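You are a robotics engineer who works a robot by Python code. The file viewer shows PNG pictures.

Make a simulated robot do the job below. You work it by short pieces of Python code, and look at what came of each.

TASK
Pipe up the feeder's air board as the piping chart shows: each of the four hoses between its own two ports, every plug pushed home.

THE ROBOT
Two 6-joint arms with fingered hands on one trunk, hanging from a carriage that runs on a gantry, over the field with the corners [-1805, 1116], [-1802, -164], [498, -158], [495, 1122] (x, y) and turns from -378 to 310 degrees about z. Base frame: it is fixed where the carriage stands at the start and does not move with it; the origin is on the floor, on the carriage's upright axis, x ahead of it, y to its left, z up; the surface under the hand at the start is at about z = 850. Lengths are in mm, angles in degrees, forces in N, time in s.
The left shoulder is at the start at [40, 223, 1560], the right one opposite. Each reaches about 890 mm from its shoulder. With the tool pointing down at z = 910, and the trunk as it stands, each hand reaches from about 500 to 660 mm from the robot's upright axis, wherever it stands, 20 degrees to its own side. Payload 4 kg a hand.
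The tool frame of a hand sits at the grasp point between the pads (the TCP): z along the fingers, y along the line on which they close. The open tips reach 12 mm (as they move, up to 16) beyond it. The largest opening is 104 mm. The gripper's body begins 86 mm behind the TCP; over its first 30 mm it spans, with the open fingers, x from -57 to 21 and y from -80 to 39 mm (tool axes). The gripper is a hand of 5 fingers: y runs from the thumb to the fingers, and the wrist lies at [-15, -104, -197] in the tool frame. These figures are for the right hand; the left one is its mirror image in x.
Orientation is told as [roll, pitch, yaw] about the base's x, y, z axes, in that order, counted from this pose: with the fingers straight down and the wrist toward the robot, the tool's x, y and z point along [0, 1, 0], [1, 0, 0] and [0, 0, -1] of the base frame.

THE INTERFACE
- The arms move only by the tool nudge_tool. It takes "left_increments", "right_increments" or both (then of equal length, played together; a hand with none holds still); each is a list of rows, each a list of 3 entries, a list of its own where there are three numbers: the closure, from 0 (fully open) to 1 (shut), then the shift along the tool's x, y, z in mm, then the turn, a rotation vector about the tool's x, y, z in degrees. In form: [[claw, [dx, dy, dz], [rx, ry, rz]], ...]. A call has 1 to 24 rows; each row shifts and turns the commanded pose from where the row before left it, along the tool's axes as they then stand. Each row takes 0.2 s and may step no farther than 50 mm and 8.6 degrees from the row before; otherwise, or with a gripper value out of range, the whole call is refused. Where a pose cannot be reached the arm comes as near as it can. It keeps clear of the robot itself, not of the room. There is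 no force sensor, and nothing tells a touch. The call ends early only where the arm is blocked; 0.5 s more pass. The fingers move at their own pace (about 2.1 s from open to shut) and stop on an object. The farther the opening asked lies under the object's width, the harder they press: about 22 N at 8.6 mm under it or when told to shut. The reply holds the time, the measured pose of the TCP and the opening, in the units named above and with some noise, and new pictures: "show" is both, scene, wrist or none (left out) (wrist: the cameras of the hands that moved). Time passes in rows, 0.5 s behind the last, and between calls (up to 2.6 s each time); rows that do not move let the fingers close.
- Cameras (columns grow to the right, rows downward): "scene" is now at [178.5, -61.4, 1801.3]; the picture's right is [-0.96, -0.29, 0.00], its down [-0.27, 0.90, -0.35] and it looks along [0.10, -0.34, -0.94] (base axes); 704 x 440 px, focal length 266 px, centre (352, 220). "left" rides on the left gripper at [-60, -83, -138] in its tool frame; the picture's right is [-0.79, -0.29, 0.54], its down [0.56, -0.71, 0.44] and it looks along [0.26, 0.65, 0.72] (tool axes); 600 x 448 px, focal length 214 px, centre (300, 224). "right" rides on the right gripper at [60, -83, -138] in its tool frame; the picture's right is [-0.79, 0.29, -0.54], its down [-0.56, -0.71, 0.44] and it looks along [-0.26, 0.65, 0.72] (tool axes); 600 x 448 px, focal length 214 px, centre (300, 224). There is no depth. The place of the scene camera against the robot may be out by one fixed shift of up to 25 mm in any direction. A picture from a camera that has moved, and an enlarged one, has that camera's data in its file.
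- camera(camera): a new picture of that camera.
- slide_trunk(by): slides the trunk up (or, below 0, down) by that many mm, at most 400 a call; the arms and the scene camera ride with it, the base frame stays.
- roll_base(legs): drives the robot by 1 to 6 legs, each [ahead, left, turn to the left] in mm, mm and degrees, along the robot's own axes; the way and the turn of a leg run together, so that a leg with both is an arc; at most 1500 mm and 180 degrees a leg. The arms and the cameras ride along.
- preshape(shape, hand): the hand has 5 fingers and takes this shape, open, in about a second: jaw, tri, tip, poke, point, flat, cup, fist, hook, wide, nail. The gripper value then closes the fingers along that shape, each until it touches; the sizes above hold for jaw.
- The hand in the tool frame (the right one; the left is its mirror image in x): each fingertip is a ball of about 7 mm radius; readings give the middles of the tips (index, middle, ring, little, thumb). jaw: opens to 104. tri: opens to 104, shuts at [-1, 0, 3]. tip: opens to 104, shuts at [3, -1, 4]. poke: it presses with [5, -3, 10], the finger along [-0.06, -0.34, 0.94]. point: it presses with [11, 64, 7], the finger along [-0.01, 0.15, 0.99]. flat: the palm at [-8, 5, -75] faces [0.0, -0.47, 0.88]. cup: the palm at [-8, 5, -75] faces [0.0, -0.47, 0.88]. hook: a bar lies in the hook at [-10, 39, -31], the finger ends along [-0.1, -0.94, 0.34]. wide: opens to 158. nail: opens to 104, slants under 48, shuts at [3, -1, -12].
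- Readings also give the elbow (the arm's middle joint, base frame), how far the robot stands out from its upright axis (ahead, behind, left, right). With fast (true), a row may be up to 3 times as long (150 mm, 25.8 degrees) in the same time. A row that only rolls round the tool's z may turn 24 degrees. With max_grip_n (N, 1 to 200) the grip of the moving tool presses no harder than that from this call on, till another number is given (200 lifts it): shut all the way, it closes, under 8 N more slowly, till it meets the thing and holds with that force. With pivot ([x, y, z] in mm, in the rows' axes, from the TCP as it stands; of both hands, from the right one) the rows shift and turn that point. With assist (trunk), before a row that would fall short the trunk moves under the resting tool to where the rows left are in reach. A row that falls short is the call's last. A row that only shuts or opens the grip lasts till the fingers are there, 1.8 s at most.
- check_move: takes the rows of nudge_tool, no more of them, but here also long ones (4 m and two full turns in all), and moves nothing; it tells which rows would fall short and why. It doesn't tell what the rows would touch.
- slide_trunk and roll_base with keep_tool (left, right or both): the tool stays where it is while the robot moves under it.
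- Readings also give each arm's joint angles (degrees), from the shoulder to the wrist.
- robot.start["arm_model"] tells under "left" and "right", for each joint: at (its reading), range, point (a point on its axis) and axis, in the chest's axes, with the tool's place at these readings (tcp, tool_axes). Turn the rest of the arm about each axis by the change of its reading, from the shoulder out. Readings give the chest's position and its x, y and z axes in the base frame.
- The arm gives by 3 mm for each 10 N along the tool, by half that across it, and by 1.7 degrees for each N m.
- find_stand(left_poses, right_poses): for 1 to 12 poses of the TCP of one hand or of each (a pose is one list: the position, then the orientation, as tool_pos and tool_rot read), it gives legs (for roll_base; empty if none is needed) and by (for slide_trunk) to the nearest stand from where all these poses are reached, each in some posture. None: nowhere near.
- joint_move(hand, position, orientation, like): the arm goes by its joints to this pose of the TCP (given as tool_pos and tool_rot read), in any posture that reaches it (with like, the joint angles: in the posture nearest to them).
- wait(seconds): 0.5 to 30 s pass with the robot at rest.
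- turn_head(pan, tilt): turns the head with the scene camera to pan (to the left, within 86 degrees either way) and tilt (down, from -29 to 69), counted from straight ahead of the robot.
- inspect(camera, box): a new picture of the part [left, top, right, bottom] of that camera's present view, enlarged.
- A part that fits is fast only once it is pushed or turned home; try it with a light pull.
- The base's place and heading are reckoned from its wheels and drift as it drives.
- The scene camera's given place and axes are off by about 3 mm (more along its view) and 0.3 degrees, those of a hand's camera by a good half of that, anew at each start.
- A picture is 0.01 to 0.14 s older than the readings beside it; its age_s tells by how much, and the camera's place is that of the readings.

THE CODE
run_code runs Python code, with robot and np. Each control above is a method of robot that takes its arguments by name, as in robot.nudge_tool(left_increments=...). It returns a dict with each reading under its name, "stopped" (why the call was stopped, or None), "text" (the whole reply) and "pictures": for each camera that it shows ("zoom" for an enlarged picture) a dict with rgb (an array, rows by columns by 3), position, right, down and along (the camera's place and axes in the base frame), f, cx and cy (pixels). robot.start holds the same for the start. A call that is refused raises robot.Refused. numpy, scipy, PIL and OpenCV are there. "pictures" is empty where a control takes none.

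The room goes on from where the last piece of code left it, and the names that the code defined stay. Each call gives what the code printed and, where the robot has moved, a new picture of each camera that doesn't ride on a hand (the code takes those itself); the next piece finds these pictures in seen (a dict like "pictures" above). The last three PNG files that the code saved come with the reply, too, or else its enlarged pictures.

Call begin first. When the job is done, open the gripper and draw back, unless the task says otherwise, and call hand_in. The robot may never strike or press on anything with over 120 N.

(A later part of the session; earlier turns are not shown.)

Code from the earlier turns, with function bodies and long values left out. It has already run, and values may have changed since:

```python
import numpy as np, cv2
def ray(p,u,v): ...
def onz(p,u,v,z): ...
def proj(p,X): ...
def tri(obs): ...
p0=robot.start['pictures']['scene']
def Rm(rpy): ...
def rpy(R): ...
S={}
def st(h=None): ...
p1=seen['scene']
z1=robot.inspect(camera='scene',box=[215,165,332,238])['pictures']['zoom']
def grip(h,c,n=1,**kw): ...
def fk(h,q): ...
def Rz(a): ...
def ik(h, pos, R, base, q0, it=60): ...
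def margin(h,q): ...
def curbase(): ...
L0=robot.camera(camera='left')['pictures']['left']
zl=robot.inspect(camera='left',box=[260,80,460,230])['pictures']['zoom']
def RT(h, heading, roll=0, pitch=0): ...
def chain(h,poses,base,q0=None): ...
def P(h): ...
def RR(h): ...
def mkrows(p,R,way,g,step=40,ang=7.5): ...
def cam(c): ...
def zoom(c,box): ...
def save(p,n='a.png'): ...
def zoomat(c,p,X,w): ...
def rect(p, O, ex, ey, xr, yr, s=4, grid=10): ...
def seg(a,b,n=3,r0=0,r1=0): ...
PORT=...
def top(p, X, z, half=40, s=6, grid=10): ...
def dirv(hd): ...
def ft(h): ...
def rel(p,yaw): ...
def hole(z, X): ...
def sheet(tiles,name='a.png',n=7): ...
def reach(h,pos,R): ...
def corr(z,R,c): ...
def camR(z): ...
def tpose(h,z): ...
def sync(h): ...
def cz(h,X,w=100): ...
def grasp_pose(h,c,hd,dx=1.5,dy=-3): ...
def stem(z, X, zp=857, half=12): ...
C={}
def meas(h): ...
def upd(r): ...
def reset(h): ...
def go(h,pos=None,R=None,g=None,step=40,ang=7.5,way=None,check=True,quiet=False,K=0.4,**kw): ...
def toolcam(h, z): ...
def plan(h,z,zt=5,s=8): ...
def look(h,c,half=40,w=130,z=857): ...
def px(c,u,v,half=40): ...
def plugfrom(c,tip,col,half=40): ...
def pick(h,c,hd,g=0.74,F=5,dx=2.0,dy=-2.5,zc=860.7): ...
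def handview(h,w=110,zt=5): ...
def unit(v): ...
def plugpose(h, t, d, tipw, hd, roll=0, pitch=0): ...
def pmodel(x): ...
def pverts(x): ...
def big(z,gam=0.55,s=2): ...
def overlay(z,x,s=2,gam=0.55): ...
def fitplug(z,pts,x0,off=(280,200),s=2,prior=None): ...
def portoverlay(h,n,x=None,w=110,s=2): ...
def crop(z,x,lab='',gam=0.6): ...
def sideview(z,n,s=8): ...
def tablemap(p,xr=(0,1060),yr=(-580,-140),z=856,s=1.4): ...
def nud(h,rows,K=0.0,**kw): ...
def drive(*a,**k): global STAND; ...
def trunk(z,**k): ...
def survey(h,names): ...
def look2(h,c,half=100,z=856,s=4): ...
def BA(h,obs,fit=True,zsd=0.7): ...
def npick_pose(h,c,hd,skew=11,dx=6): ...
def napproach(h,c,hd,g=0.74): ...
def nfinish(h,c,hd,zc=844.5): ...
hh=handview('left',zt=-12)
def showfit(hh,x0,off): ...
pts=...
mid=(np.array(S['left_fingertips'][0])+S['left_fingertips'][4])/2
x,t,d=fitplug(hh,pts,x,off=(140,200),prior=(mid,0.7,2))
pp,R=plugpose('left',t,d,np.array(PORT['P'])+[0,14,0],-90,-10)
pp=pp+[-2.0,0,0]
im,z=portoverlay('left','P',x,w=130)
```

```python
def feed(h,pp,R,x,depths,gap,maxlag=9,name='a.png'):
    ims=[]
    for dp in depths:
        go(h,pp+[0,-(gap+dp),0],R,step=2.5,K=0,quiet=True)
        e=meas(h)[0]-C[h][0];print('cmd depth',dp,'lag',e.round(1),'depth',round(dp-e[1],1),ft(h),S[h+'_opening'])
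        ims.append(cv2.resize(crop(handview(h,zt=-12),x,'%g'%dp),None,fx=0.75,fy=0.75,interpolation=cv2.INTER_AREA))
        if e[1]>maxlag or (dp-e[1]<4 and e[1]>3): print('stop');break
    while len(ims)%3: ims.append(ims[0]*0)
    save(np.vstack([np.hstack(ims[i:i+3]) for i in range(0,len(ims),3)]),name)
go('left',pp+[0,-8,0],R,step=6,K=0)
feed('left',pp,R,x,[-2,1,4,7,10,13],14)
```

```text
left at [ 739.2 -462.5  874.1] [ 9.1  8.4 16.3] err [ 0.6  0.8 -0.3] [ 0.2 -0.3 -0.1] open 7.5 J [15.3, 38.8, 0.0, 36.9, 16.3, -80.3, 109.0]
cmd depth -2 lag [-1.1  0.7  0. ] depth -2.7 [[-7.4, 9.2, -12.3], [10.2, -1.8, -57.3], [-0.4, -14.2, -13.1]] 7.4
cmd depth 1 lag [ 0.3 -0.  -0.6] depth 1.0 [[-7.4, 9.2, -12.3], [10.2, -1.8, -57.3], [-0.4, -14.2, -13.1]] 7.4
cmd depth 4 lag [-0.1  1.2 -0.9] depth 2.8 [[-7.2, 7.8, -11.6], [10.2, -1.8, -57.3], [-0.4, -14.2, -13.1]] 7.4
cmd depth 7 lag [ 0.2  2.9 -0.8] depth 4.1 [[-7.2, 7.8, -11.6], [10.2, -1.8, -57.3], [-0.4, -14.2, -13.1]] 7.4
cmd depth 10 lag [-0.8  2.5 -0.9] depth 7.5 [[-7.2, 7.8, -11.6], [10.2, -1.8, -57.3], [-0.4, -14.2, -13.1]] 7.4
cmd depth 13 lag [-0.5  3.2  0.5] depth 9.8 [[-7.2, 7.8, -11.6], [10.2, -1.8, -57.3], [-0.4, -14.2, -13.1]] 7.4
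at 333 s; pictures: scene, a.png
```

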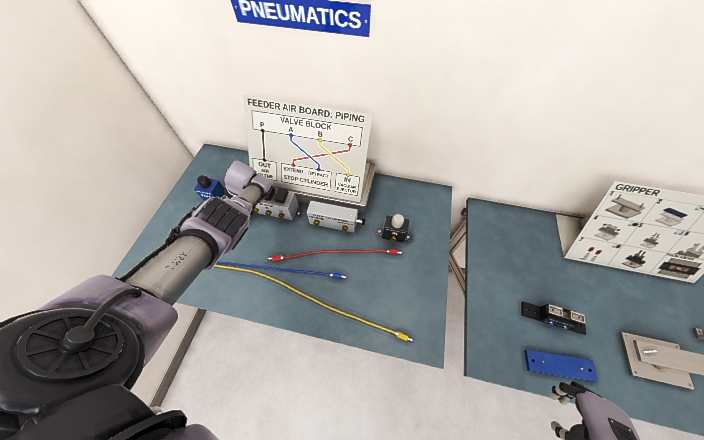

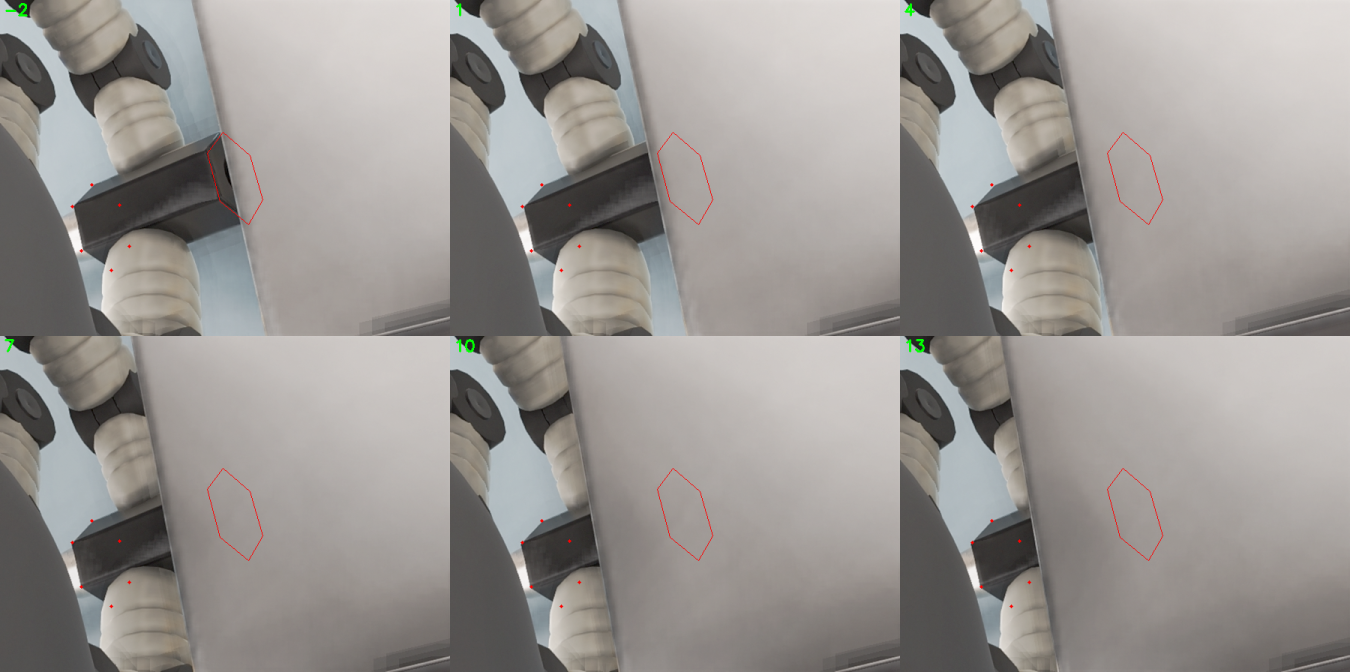

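```python
grip('left',1.0,n=4,max_grip_n=20);print(S['left_opening'],ft('left'))
feed('left',pp,R,x,[16,18,20,22,24,26],14,maxlag=9.5)
```

```text
7.2 [[-6.8, 9.0, -12.4], [10.2, -1.8, -57.3], [0.5, -13.8, -13.7]]
Traceback (most recent call last):
  File "code77", line 3, in <module>
    feed('left',pp,R,x,[16,18,20,22,24,26],14,maxlag=9.5)
    ~~~~^^^^^^^^^^^^^^^^^^^^^^^^^^^^^^^^^^^^^^^^^^^^^^^^^
  File "code76", line 5, in feed
    go(h,pp+[0,-(gap+dp),0],R,step=2.5,K=0,quiet=True)
    ~~^^^^^^^^^^^^^^^^^^^^^^^^^^^^^^^^^^^^^^^^^^^^^^^^
  File "code38", line 36, in go
    if e>2: raise Exception('offline IK fails at %s %s q=%s e=%.1f'%(p,rpy(Rc),q,e))
            ^^^^^^^^^^^^^^^^^^^^^^^^^^^^^^^^^^^^^^^^^^^^^^^^^^^^^^^^^^^^^^^^^^^^^^^^
Exception: offline IK fails at [ 738.546 -483.745  874.485] [ 8.956  8.727 16.364] q=[ 31.026  37.315   0.     13.132   8.457 -69.202 103.978] e=2.8
at 334 s; pictures: scene
```

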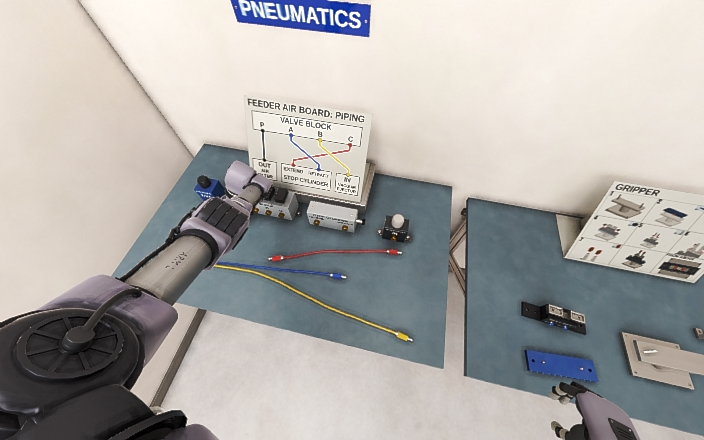

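```python
print(S['left_joint angles'])
go('left',pp+[0,-(14+10.5),0],R,step=2,K=0,check=False)
grip('left',0.7,n=3);print(S['left_opening'])
p_=C['left'][0]
go('left',p_-R[:,2]*35+[0,20,0],R,step=8)
go('left',[735,-425,935],RT('left',-100,-15),step=20)
trunk(1410,keep_tool='left')
z=cz('left',np.array(PORT['P'])+[0,15,0],100)
save(np.hstack([np.pad(big(z,0.7,1),((0,96),(0,0),(0,0))),sideview(z,'P')]))
```

```text
[31.6, 37.1, 0.0, 12.3, 7.8, -69.4, 103.8]
left at [ 737.8 -479.3  875.2] [ 9.   8.4 16.3] err [-0.7  0.4  0.7] [ 0.2 -0.3 -0. ] open 7.2 J [29.3, 37.2, 0.0, 16.1, 9.0, -71.3, 104.4]
32.8
left at [ 745.5 -462.5  910.5] [ 9.1  8.3 16.3] err [0.4 1.  1.8] [ 0.2 -0.4 -0.1] open 32.8 J [7.7, 43.4, 0.0, 51.1, 22.7, -88.2, 112.1]
left at [ 733.8 -425.6  936.1] [-0.  14.9 -9.9] err [-1.2 -0.6  1.1] [-0.  -0.1  0.1] open 32.8 J [-32.9, 62.1, 0.0, 88.3, 40.3, -66.0, 121.3]
chest [288.0, 128.8, 1440.6]
at 341 s; pictures: scene, a.png
```

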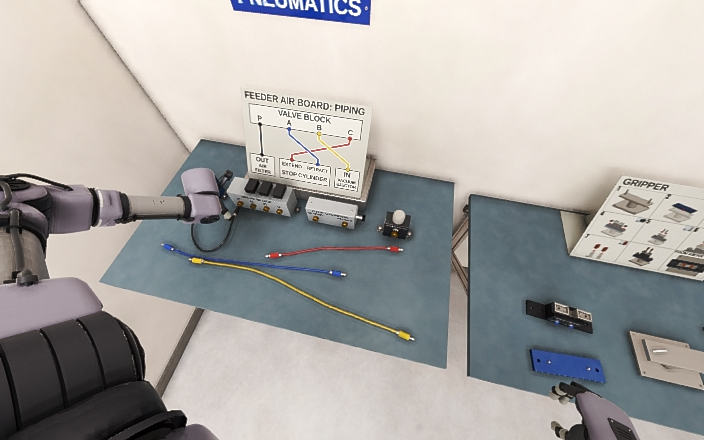

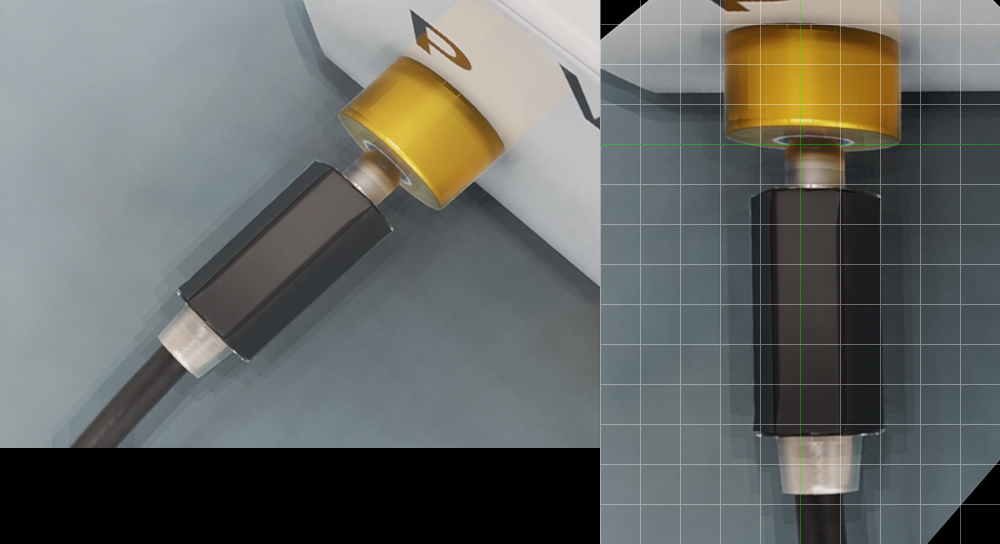

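```python
def home(h,X,gap,roll,lim=10.0,g0=0.7):
    # X: mouth of the port; gap: stem still showing
    R=RT(h,-90,roll);pp=np.array(X,float)+[0,gap+17.3,0]-R@[0,-1.5,1.5]
    q,e,_=ik(h,pp+[0,-gap-13,0],R,curbase(),S[h+'_joint angles']);print('reach',q.round(),round(e,1))
    assert e<0.5 and margin(h,q)>3
    if S[h+'_shape']!='tri': upd(robot.preshape(shape='tri',hand=h))
    grip(h,g0,n=4,max_grip_n=30)
    go(h,pp-R[:,2]*35+[0,5,0],R,step=20,quiet=True);go(h,pp-R[:,2]*15,R,step=10,quiet=True);go(h,pp,R,step=6)
    ims=[big(handview(h,zt=0),0.7,1)]
    grip(h,1.0,n=1);grip(h,1.0,n=3);print(S[h+'_opening'],ft(h),(meas(h)[0]-pp).round(1))
    ims.append(big(handview(h,zt=0),0.7,1))
    y0=C[h][0][1];base=meas(h)[0][1]-y0;dy=0
    while dy<gap+14:
        dy+=2;nud(h,[[1.0,[float(k) for k in C[h][1].T@[0,-2,0]],[0,0,0]]])
        e=meas(h)[0]-C[h][0];adv=dy-e[1]+base;print(dy,'lag',e.round(1),'advance',round(adv,1))
        if e[1]>lim or adv>gap+2.5: break
    ims.append(big(handview(h,zt=0),0.7,1))
    nud(h,[[1.0,[float(k) for k in C[h][1].T@[0,(e[1]-0.8)/3,0]],[0,0,0]]]*3);print('relaxed',(meas(h)[0]-C[h][0]).round(1))
    ims.append(big(handview(h,zt=0),0.7,1))
    save(np.vstack([np.hstack(ims[:2]),np.hstack(ims[2:])]))
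    grip(h,g0,n=3)
    go(h,C[h][0]-R[:,2]*35+[0,12,0],R,step=8,quiet=True)
def checkport(h,n,pos=None,R=None,name='b.png'):
    if pos is not None: go(h,pos,R,step=20,quiet=True)
    z=cz(h,np.array(PORT[n])+[0,15,0],100)
    save(np.hstack([np.pad(big(z,0.7,1),((0,96),(0,0),(0,0))),sideview(z,n)]),name)
PORT['P']=[739.5,-508.5,887.1]
home('left',PORT['P'],6.7,-12)
checkport('left','P',[735,-435,930],RT('left',-100,-12))
```

```text
reach [  2.  46.   0.  58.  24. -75. 106.] 0.0
left at [ 741.1 -484.7  887.6] [-0.  12.1  0. ] err [-0.2 -0.2 -0.7] [-0.   0.1  0. ] open 30.4 J [-4.3, 47.4, 0.0, 64.7, 26.7, -76.1, 109.9]
7.3 [[-6.3, 10.3, 4.3], [9.6, 11.0, 3.6], [1.3, -12.7, 2.8]] [-0.1 -0.7 -0.7]
2 lag [0.9 1.  0.4] advance 0.4
4 lag [0.5 2.6 0.4] advance 0.8
6 lag [ 1.   4.1 -0.3] advance 1.3
8 lag [ 1.3  5.6 -1.3] advance 1.8
10 lag [ 1.2  7.2 -1.7] advance 2.2
12 lag [ 0.5  7.6 -0.7] advance 3.8
14 lag [ 1.8  7.4 -2.1] advance 6.0
16 lag [ 1.8 10.3 -2.3] advance 5.1
relaxed [ 0.6 -0.2 -0.4]
at 360 s; pictures: scene, a.png, b.png
```

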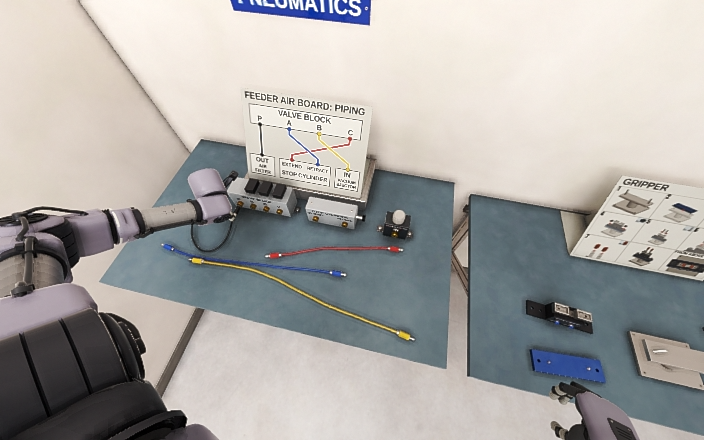

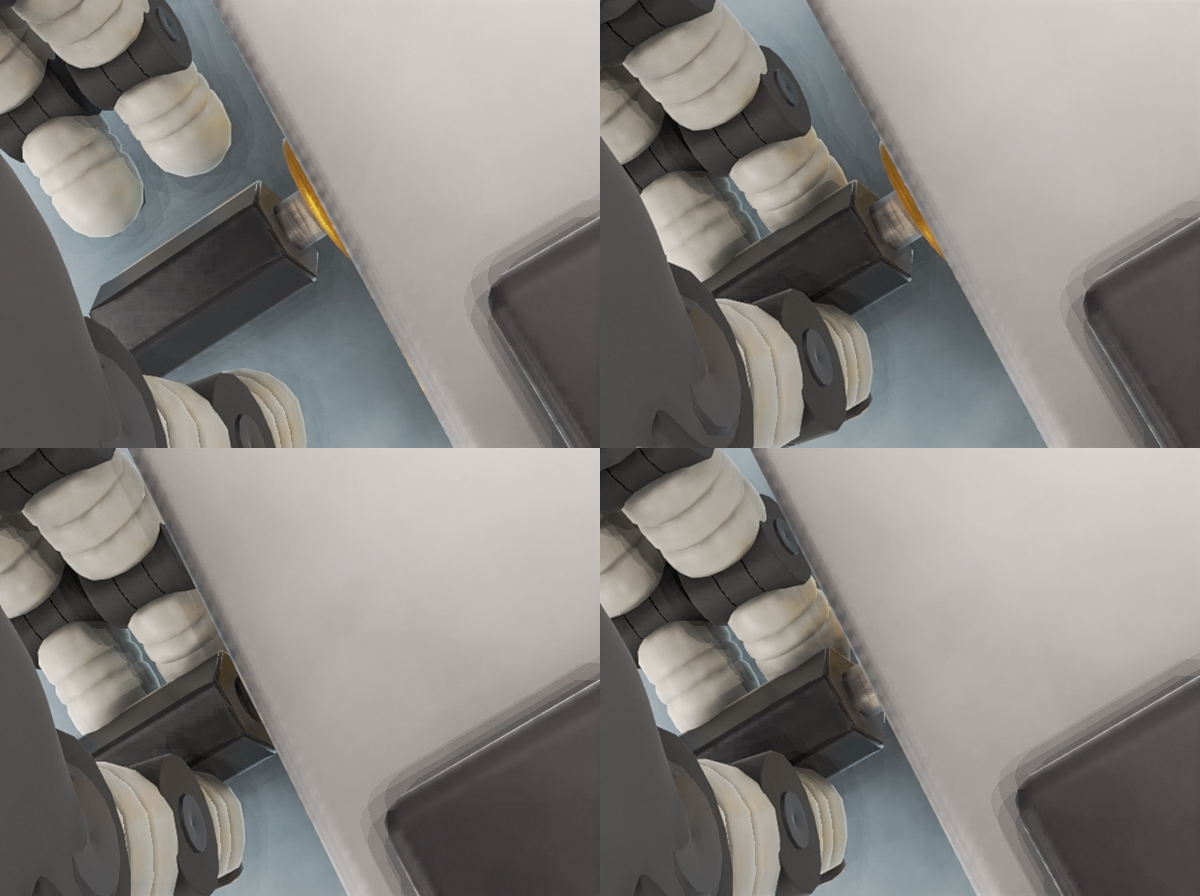

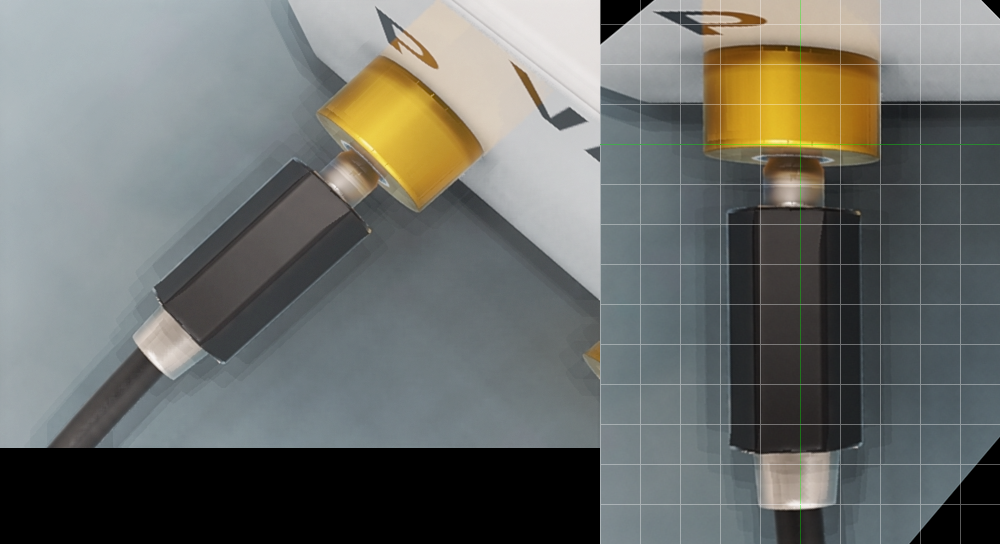

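```python
def wrows(h,dws,g=1.0): return [[g,[float(k) for k in C[h][1].T@np.array(dw,float)],[0,0,0]] for dw in dws]
def gapview(h,lab=''):
    s=1 if h=='right' else -1
    im=big(handview(h,zt=0),0.7,1)[90:390,(190 if s>0 else 90):][:,:320].copy();cv2.putText(im,lab,(5,20),0,0.6,(0,255,0),2);return im
def tiles(ims,n=5,name='a.png'):
    ims=list(ims)
    while len(ims)%n and len(ims)>n: ims.append(ims[0]*0)
    save(np.vstack([np.hstack(ims[i:i+n]) for i in range(0,len(ims),n)]),name)
def regrasp(h,X,gap,roll,pitch=-10,g0=0.7,back=17.8):
    R=RT(h,-90,roll,pitch);pp=np.array(X,float)+[0,gap+back,0]-R@[0,-1.2,2.0]
    q,e,_=ik(h,pp+[0,-gap-13,0],R,curbase(),S[h+'_joint angles']);print('reach',q.round(),round(e,1))
    assert e<0.5 and margin(h,q)>3
    if S[h+'_shape']!='tri': upd(robot.preshape(shape='tri',hand=h))
    grip(h,g0,n=4,max_grip_n=30)
    go(h,pp-R[:,2]*35+[0,5,0],R,step=20,quiet=True);go(h,pp-R[:,2]*15,R,step=10,quiet=True);go(h,pp,R,step=6)
    ims=[gapview(h,'open')]
    grip(h,1.0,n=1);grip(h,1.0,n=3);print(S[h+'_opening'],ft(h),(meas(h)[0]-pp).round(1))
    ims.append(gapview(h,'shut'));return pp,R,ims
pp,R,ims=regrasp('left',[740,-507.8,887.1],6.7,-12)
def lagp(h,lab):
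    m=meas(h)[0];print(lab,'lag',(m-C[h][0]).round(1),'moved',(m-pp).round(1));return m-C[h][0]
nud('left',wrows('left',[[0,-2,0]]*3));lagp('left','push6');ims.append(gapview('left','push6'))
for lab,dw in [('up',[0,0,2]),('-x',[-2,0,0]),('down',[0,0,-3]),('+x',[4,0,0]),('up',[0,0,3]),('mid',[-2,0,-1])]:
    nud('left',wrows('left',[np.array(dw)/2]*2));lagp('left',lab);ims.append(gapview('left',lab))
tiles(ims)
```

```text
reach [ -9.  48.   0.  68.  24. -68. 120.] 0.2
left at [ 742.3 -482.8  889.3] [-10.2  11.9  -0.4] err [0.8 0.2 0.5] [-0.2 -0.1 -0.3] open 33.2 J [-15.3, 49.8, 0.0, 73.9, 25.5, -67.5, 124.4]
8.3 [[-5.9, 10.1, 4.9], [10.0, 9.2, 3.1], [0.8, -13.3, 1.9]] [-0.7 -0.  -0. ]
push6 lag [ 1.9  4.3 -1.6] moved [ 2.2 -1.7 -1.4]
up lag [ 0.5  4.2 -2. ] moved [ 0.8 -1.7  0.2]
-x lag [ 1.7  5.2 -1.2] moved [-0.  -0.7  1. ]
down lag [ 1.3  4.  -0.5] moved [-0.4 -1.9 -1.3]
+x lag [-0.5  3.5  0.3] moved [ 1.8 -2.5 -0.5]
up lag [-0.6  3.3 -1.5] moved [ 1.7 -2.6  0.7]
mid lag [ 1.1  3.6 -0.5] moved [ 1.4 -2.3  0.7]
at 371 s; pictures: scene, a.png
```

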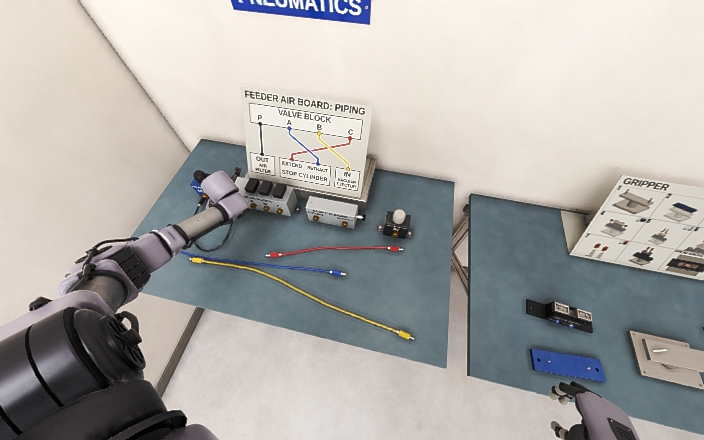

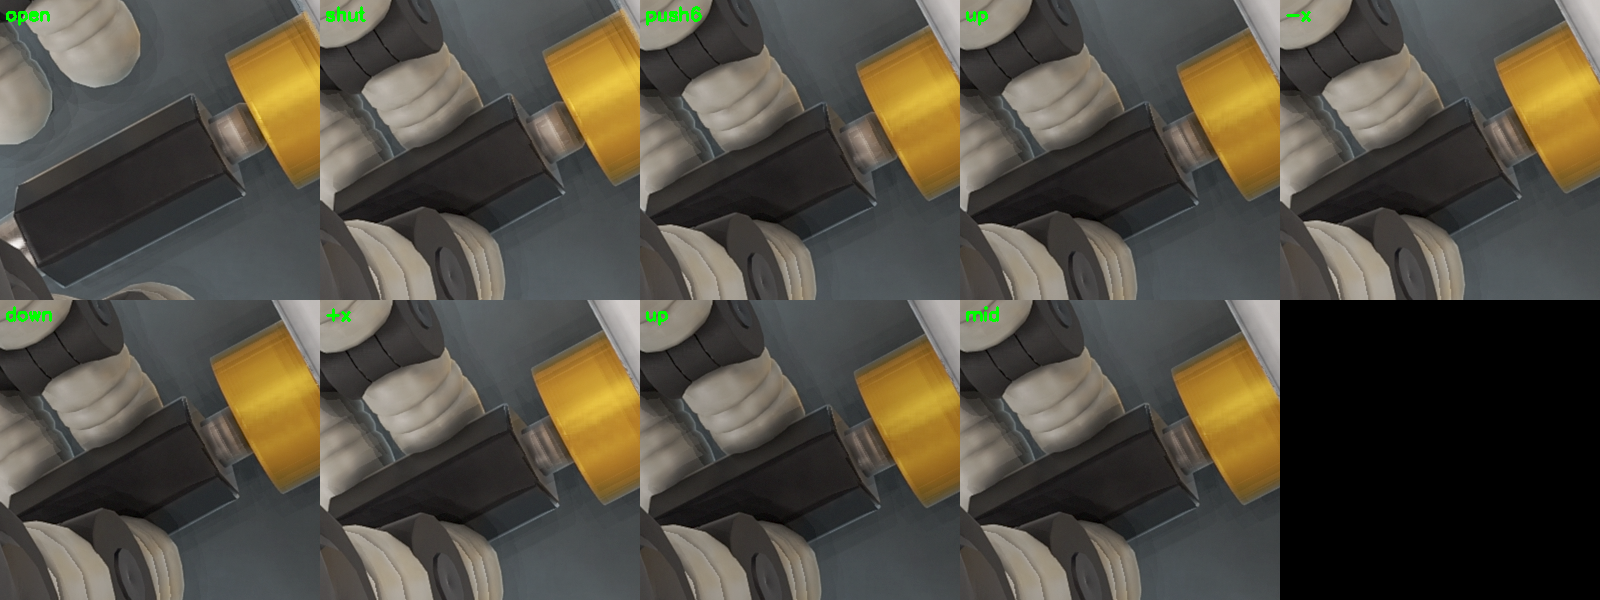

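```python
ims=[]
for lab,dw in [('+x,push',[1.5,-2,0]),('+x',[1.5,0,0]),('down',[0,-1,-2.5]),('up',[0,0,4]),('-x',[-3,-1,0]),('mid',[1.5,0,-1.5]),('push',[0,-2,0])]:
    nud('left',wrows('left',[np.array(dw)/2]*2));lagp('left',lab);ims.append(gapview('left',lab))
tiles(ims,4)
```

```text
+x,push lag [-0.2  5.6 -1.4] moved [ 1.6 -2.3 -0.2]
+x lag [-1.2  5.5 -1.8] moved [ 2.1 -2.5 -0.6]
down lag [-0.9  4.8 -0.5] moved [ 2.4 -4.1 -1.8]
up lag [-0.8  5.8 -2.8] moved [ 2.5 -3.2 -0.1]
-x lag [ 1.7  6.5 -2.7] moved [ 2.  -3.4  0. ]
mid lag [ 0.6  6.1 -2.3] moved [ 2.4 -3.9 -1.1]
push lag [ 0.5  7.9 -2.6] moved [ 2.3 -4.1 -1.4]
at 375 s; pictures: scene, a.png
```

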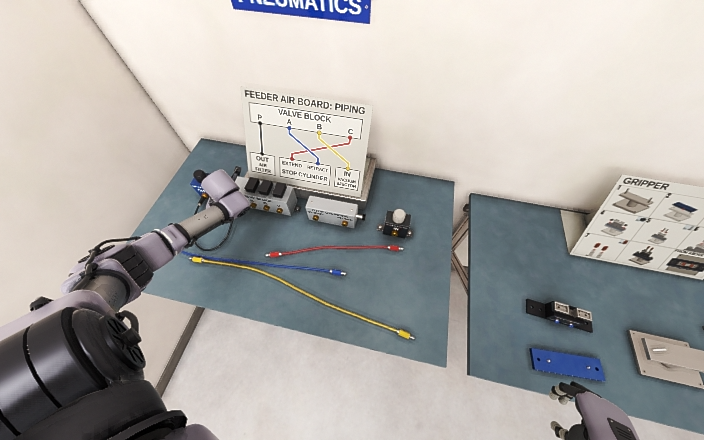

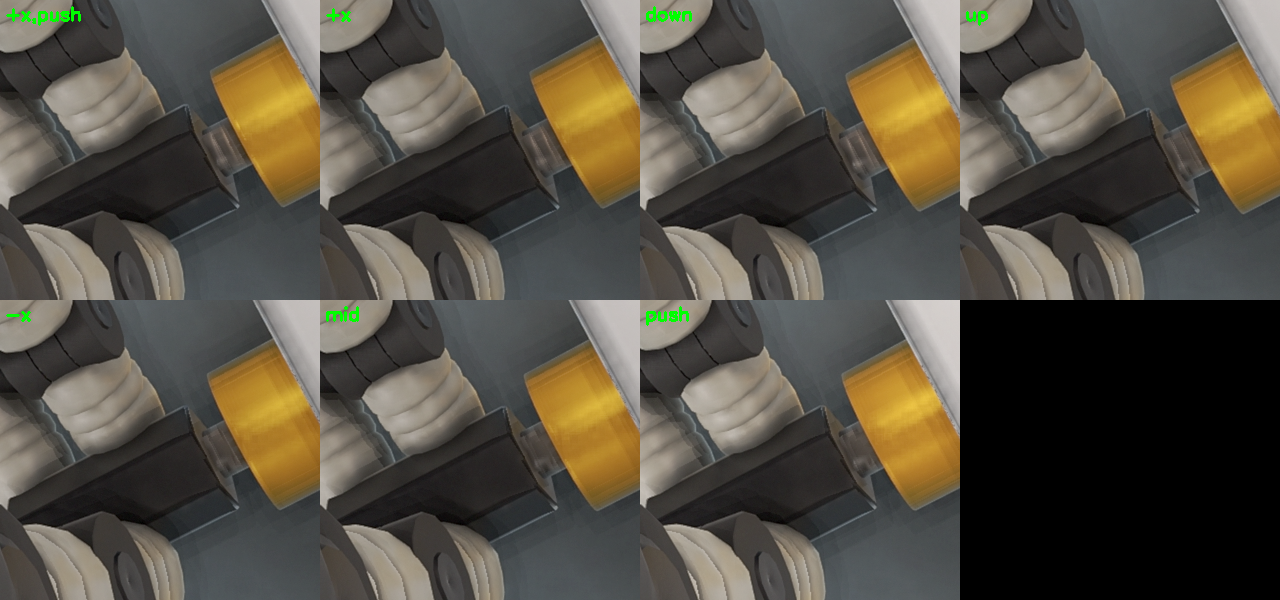

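```python
nud('left',wrows('left',[[0,2.4,-0.6]]*3));lagp('left','relax')
grip('left',0.7,n=3)
go('left',C['left'][0]-R[:,2]*35+[0,12,0],R,step=8,quiet=True)
checkport('left','P',name='b.png')
upd(robot.preshape(shape='tip',hand='left'))
for g in(0.7,0.88,0.93,0.72):
    grip('left',g,n=4);print(g,S['left_opening'],ft('left'))
```

```text
relax lag [-0.4  1.9 -0.7] moved [ 1.4 -2.9 -1.3]
0.7 30.9 [[-7.0, 22.5, 3.6], [10.1, -3.9, -46.8], [-0.8, -24.5, 3.9]]
0.88 11.9 [[-7.4, 12.4, 4.1], [10.1, -3.9, -46.8], [0.3, -13.6, 2.7]]
0.93 7.0 [[-5.9, 10.4, 4.6], [10.1, -3.9, -46.8], [0.8, -11.3, 2.8]]
0.72 28.5 [[-7.0, 20.7, 4.3], [10.1, -3.9, -46.8], [-0.8, -22.6, 2.4]]
at 387 s; pictures: scene, b.png
```

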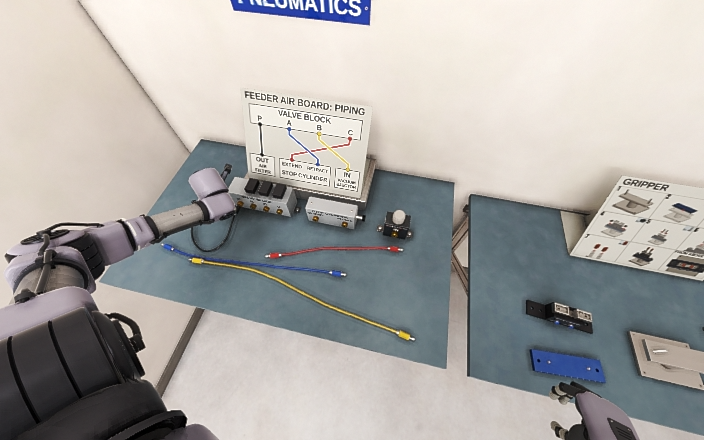

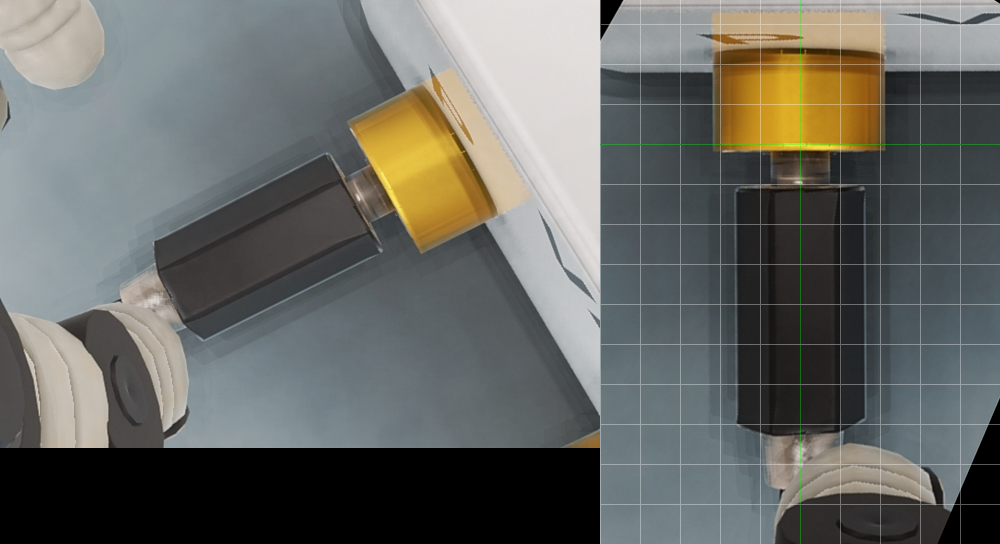

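```python
def collar(h,X,gap,roll,g0=0.74,skew=16,F=30,pitch=0):
    sg=1 if h=='right' else -1
    pp,R=plugpose(h,[sg*2.7,-0.7,3.3],[sg*np.cos(np.radians(skew)),-np.sin(np.radians(skew)),0],np.array(X,float)+[0,gap+36.3,0],-90,roll,pitch)
    q,e,_=ik(h,pp+[0,-gap-14,0],R,curbase(),S[h+'_joint angles']);print('reach',q.round(),round(e,1))
    assert e<0.5 and margin(h,q)>2
    if S[h+'_shape']!='tip': upd(robot.preshape(shape='tip',hand=h))
    grip(h,g0,n=4,max_grip_n=F)
    go(h,pp-R[:,2]*35+[0,5,0],R,step=20,quiet=True);go(h,pp-R[:,2]*15,R,step=10,quiet=True);go(h,pp,R,step=6)
    ims=[fullview(h,'open')]
    grip(h,1.0,n=1);grip(h,1.0,n=3);print(S[h+'_opening'],ft(h),(meas(h)[0]-pp).round(1))
    ims.append(fullview(h,'shut'));return pp,R,ims
def fullview(h,lab=''):
    s=1 if h=='right' else -1
    t_=toolcam(h,dict(f=214.,cx=300.,cy=224.));u=proj(t_,[s*24,-7,3])
    im=big(zoomat(h,None,u,110),0.7,1)[70:380,40:560].copy();cv2.putText(im,lab,(5,20),0,0.6,(0,255,0),2);return im
pp,R,ims=collar('left',[739.5,-507.7,887.1],4.6,-10)
nud('left',wrows('left',[[0,-2,0]]*2));lagp('left','4');ims.append(fullview('left','4'))
tiles(ims,3)
```

```text
reach [  5.  45.   0.  56.  24. -86. 118.] 0.0
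left at [ 740.8 -464.4  891.2] [ 2.8  9.8 16.3] err [ 0.8 -0.3  0.9] [-0.   0.1  0. ] open 27.4 J [-1.5, 46.2, 0.0, 63.5, 27.2, -86.6, 121.7]
0.0 [[-6.2, 5.2, 5.3], [10.3, -2.5, -58.0], [1.0, -7.9, 3.5]] [ 1.3 -0.   1.2]
4 lag [ 1.4  3.7 -0. ] moved [ 1.7 -0.5  0.3]
at 395 s; pictures: scene, a.png
```

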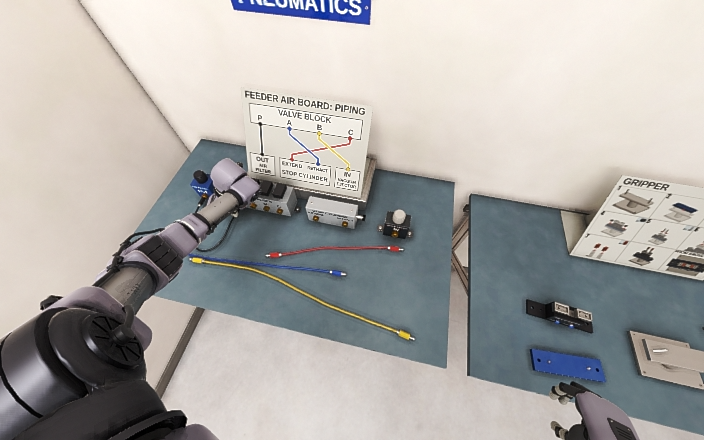

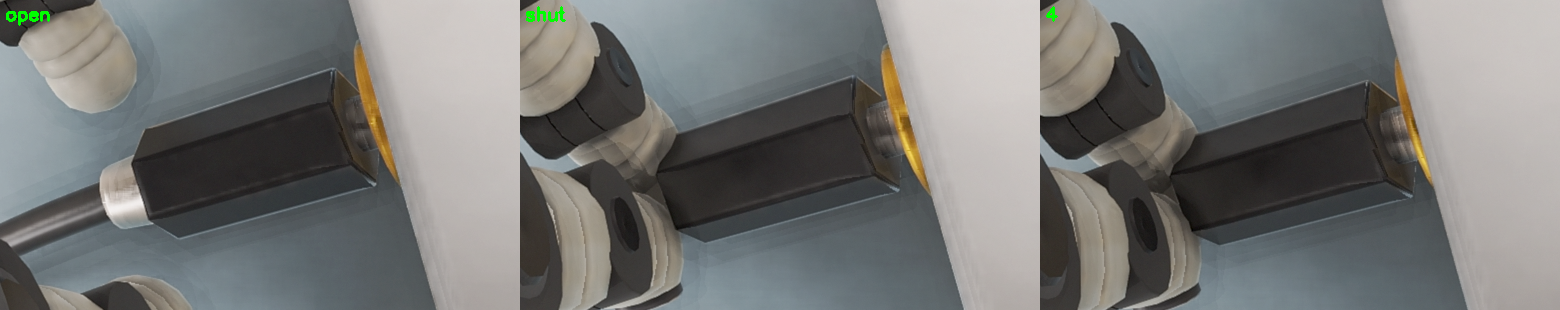

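```python
nud('left',wrows('left',[[0,2,0]]*2))
grip('left',0.78,n=3)
pp=pp+R[:,2]*3.0+[-0.8,0,0]
go('left',pp,R,step=3,K=0)
ims=[fullview('left','open')]
grip('left',1.0,n=1,max_grip_n=8);grip('left',1.0,n=3);print(S['left_opening'],ft('left'),(meas('left')[0]-pp).round(1));ims.append(fullview('left','8N'))
grip('left',1.0,n=3,max_grip_n=30);print(S['left_opening'],ft('left'),(meas('left')[0]-pp).round(1));ims.append(fullview('left','full'))
tiles(ims,3)
```

```text
left at [ 737.6 -465.3  887.5] [ 2.8  9.8 16.2] err [-1.  -1.3  0. ] [-0.   0.2 -0. ] open 23.5 J [-0.8, 45.6, 0.0, 62.6, 26.5, -86.3, 121.4]
6.7 [[-5.0, 8.6, 4.4], [10.2, -4.3, -53.9], [0.3, -9.4, 1.9]] [-0.1  0.2 -0.9]
3.8 [[-6.4, 6.6, 4.7], [9.8, -2.1, -58.0], [0.3, -10.5, 3.0]] [ 0.3  0.4 -0.7]
at 400 s; pictures: scene, a.png
```

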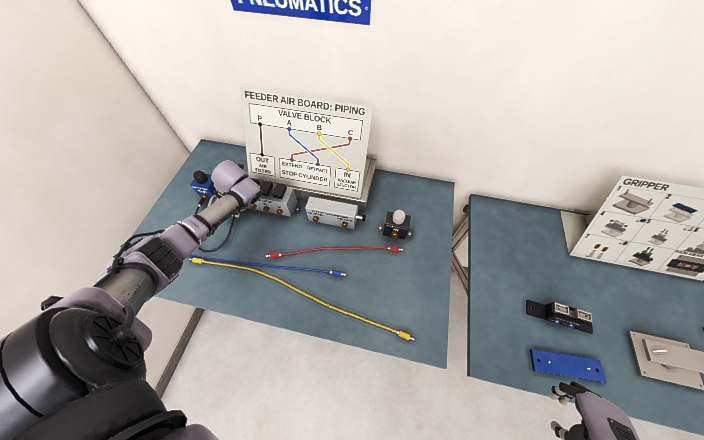

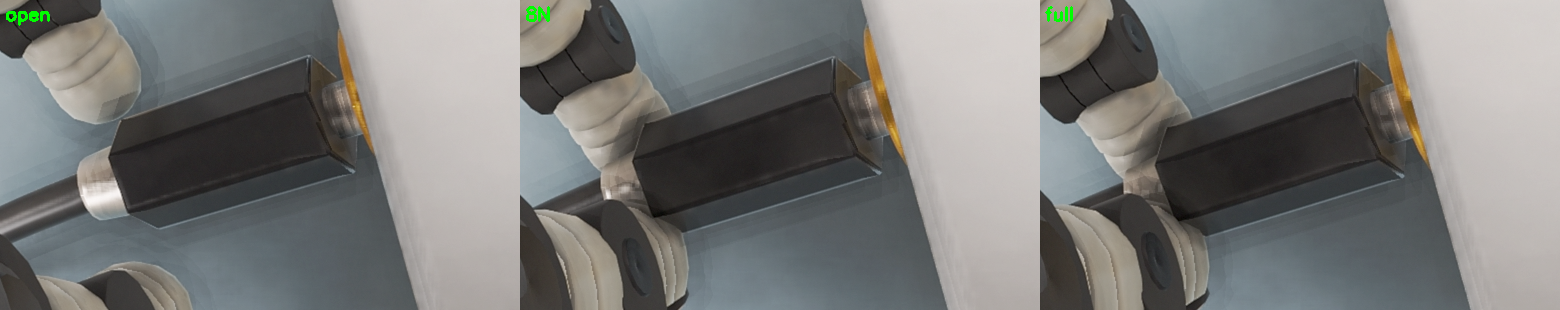

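```python
def pushhome(h,pp,gap,lim=11.5,zc=0.2,xc=0.0):
    ims=[];dy=0;y0=meas(h)[0][1]
    while dy<gap+15:
        dy+=2;nud(h,wrows(h,[[xc*2,-2,zc*2 if dy<=8 else 0]]));m=meas(h)[0];e=m-C[h][0];adv=y0-m[1]
        print(dy,'lag',e.round(1),'advance',round(adv,1),S[h+'_opening']);ims.append(cv2.resize(fullview(h,str(dy)),None,fx=0.75,fy=0.75,interpolation=cv2.INTER_AREA))
        if e[1]>lim or adv>gap+3.0: break
    nud(h,wrows(h,[[0,(e[1]-1)/3,-zc*8/3]]*3));print('relaxed',(meas(h)[0]-C[h][0]).round(1))
    ims.append(cv2.resize(fullview(h,'relaxed'),None,fx=0.75,fy=0.75,interpolation=cv2.INTER_AREA));tiles(ims,4)
pushhome('left',pp,4.6)
```

```text
2 lag [ 0.2  1.7 -0.9] advance 0.7 3.9
4 lag [ 0.2  3.3 -1.7] advance 1.1 2.2
6 lag [ 1.1  3.6 -1.7] advance 2.8 2.5
8 lag [ 0.7  5.3 -2.8] advance 3.1 1.6
10 lag [ 0.5  6.5 -3.8] advance 3.9 1.6
12 lag [ 0.3  8.2 -4.1] advance 4.2 1.6
14 lag [ 1.  10.  -4.1] advance 4.4 1.6
16 lag [ 0.8 11.7 -4. ] advance 4.7 1.6
relaxed [ 0.5  1.9 -1.1]
at 406 s; pictures: scene, a.png
```

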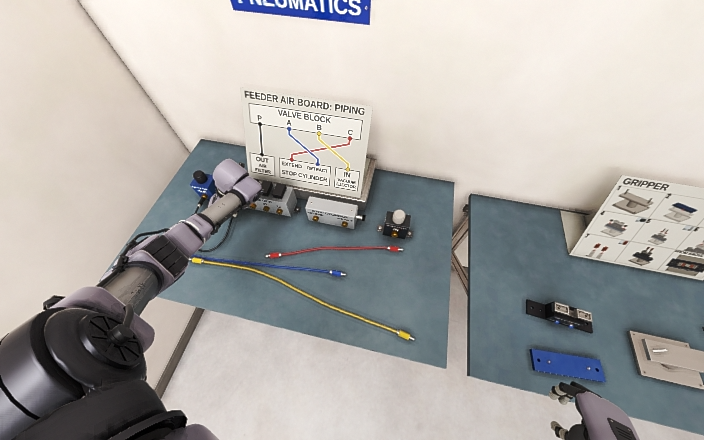

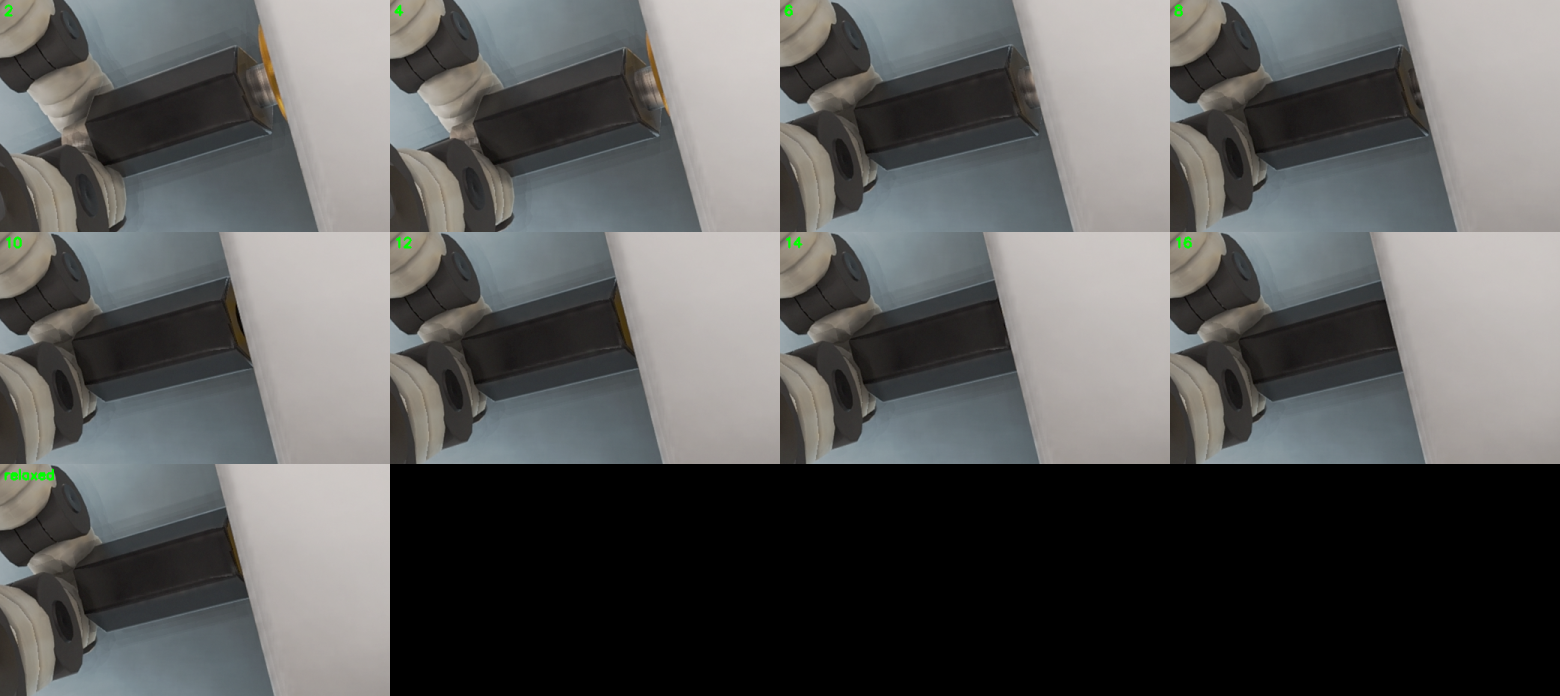

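```python
grip('left',0.72,n=3)
go('left',C['left'][0]-R[:,2]*35+[0,12,0],R,step=8,quiet=True)
checkport('left','P',[738,-445,925],RT('left',-90,-12,-5))
```

```text
at 411 s; pictures: scene, b.png
```

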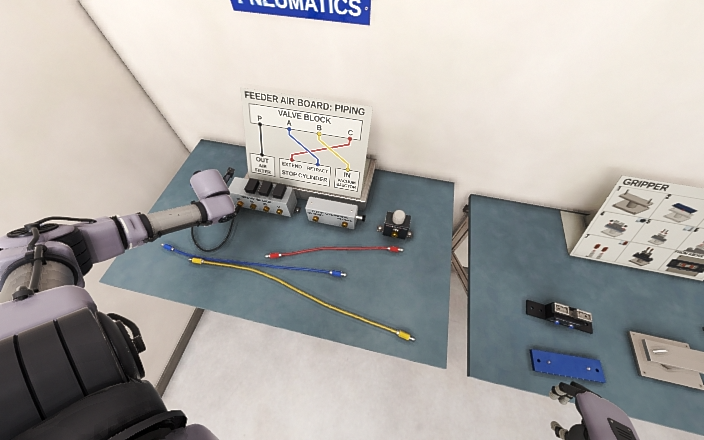

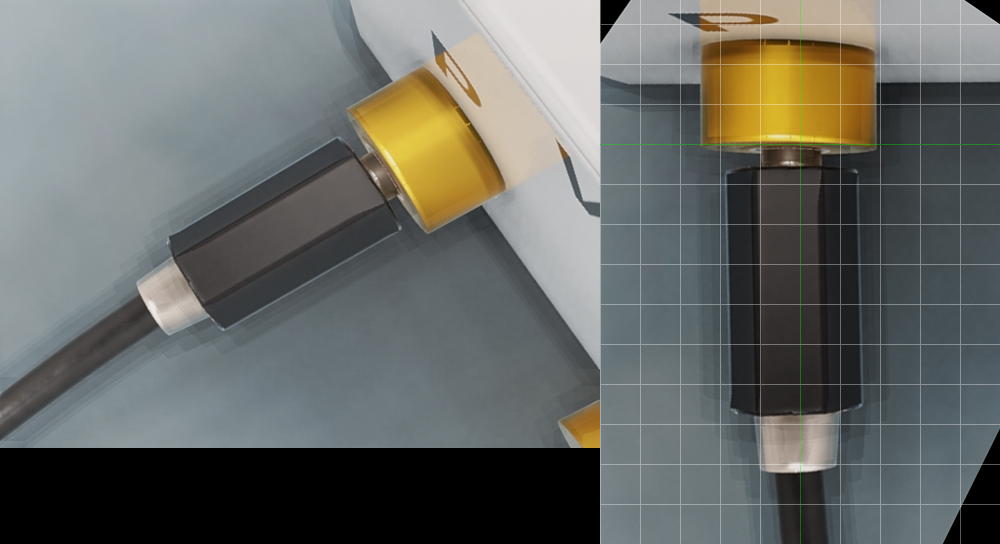

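```python
def pushhome(h,pp,gap,lim=11.5,kz=0.38,kx=-0.08,extra=2.5,view=None):
    view=view or fullview
    ims=[];dy=0;m0=meas(h)[0];c0=C[h][0].copy();e0=m0-c0;off=np.zeros(3);lag=0
    while dy<gap+16:
        dy+=1.5;lp=max(0,lag+1.1);tgt=np.array([kx*lp,-dy,kz*lp])
        nud(h,wrows(h,[tgt-off]));off=tgt;m=meas(h)[0];mv=m-m0;lag=dy+mv[1]
        print(dy,'lag',round(lag,1),'moved',mv.round(1),S[h+'_opening']);ims.append(cv2.resize(view(h,str(dy)),None,fx=0.6,fy=0.6,interpolation=cv2.INTER_AREA))
        if lag>lim or -mv[1]>gap+extra: break
    tgt=np.array([0,mv[1]+0.5,0]);nud(h,wrows(h,[(tgt-off)/3]*3));print('relaxed',(meas(h)[0]-m0).round(1))
    ims.append(cv2.resize(view(h,'relaxed'),None,fx=0.6,fy=0.6,interpolation=cv2.INTER_AREA));tiles(ims,5)
pp,R,ims=collar('left',[739.5,-507.8,885.4],2.6,-10,F=12,pitch=-4)
tiles(ims,2,'b.png')
pushhome('left',pp,2.6)
```

```text
reach [  1.  45.   0.  60.  25. -83. 122.] 0.0
left at [ 739.2 -466.4  887.9] [-1.1 10.6 16. ] err [-0.8 -0.5 -0.6] [-0.1 -0.1 -0.3] open 26.6 J [-5.4, 46.9, 0.0, 67.2, 27.8, -83.2, 126.4]
0.1 [[-6.3, 5.6, 4.6], [9.4, -3.0, -56.1], [0.1, -7.7, 4.3]] [-0.4 -0.3 -0.5]
1.5 lag 1.9 moved [ 0.2  0.4 -0.1] 0.1
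3.0 lag 2.4 moved [-0.8 -0.6 -0.6] 0.1
4.5 lag 3.4 moved [-0.6 -1.1 -0.8] 0.1
6.0 lag 3.7 moved [-0.5 -2.3 -0.3] 0.1
7.5 lag 5.1 moved [-0.4 -2.4 -0.1] 0.1
9.0 lag 8.2 moved [ 0.1 -0.8 -0.4] 0.1
10.5 lag 7.5 moved [ 0.1 -3.   0.2] 0.1
12.0 lag 7.9 moved [ 0.  -4.1 -0.2] 0.1
13.5 lag 8.9 moved [ 0.  -4.6 -0.7] 0.1
15.0 lag 9.9 moved [ 0.4 -5.1  0.2] 0.1
16.5 lag 11.4 moved [ 0.2 -5.1  0.2] 0.1
18.0 lag 13.5 moved [ 0.2 -4.5  0.2] 0.1
relaxed [-0.5 -4.  -0.3]
at 425 s; pictures: scene, b.png, a.png
```

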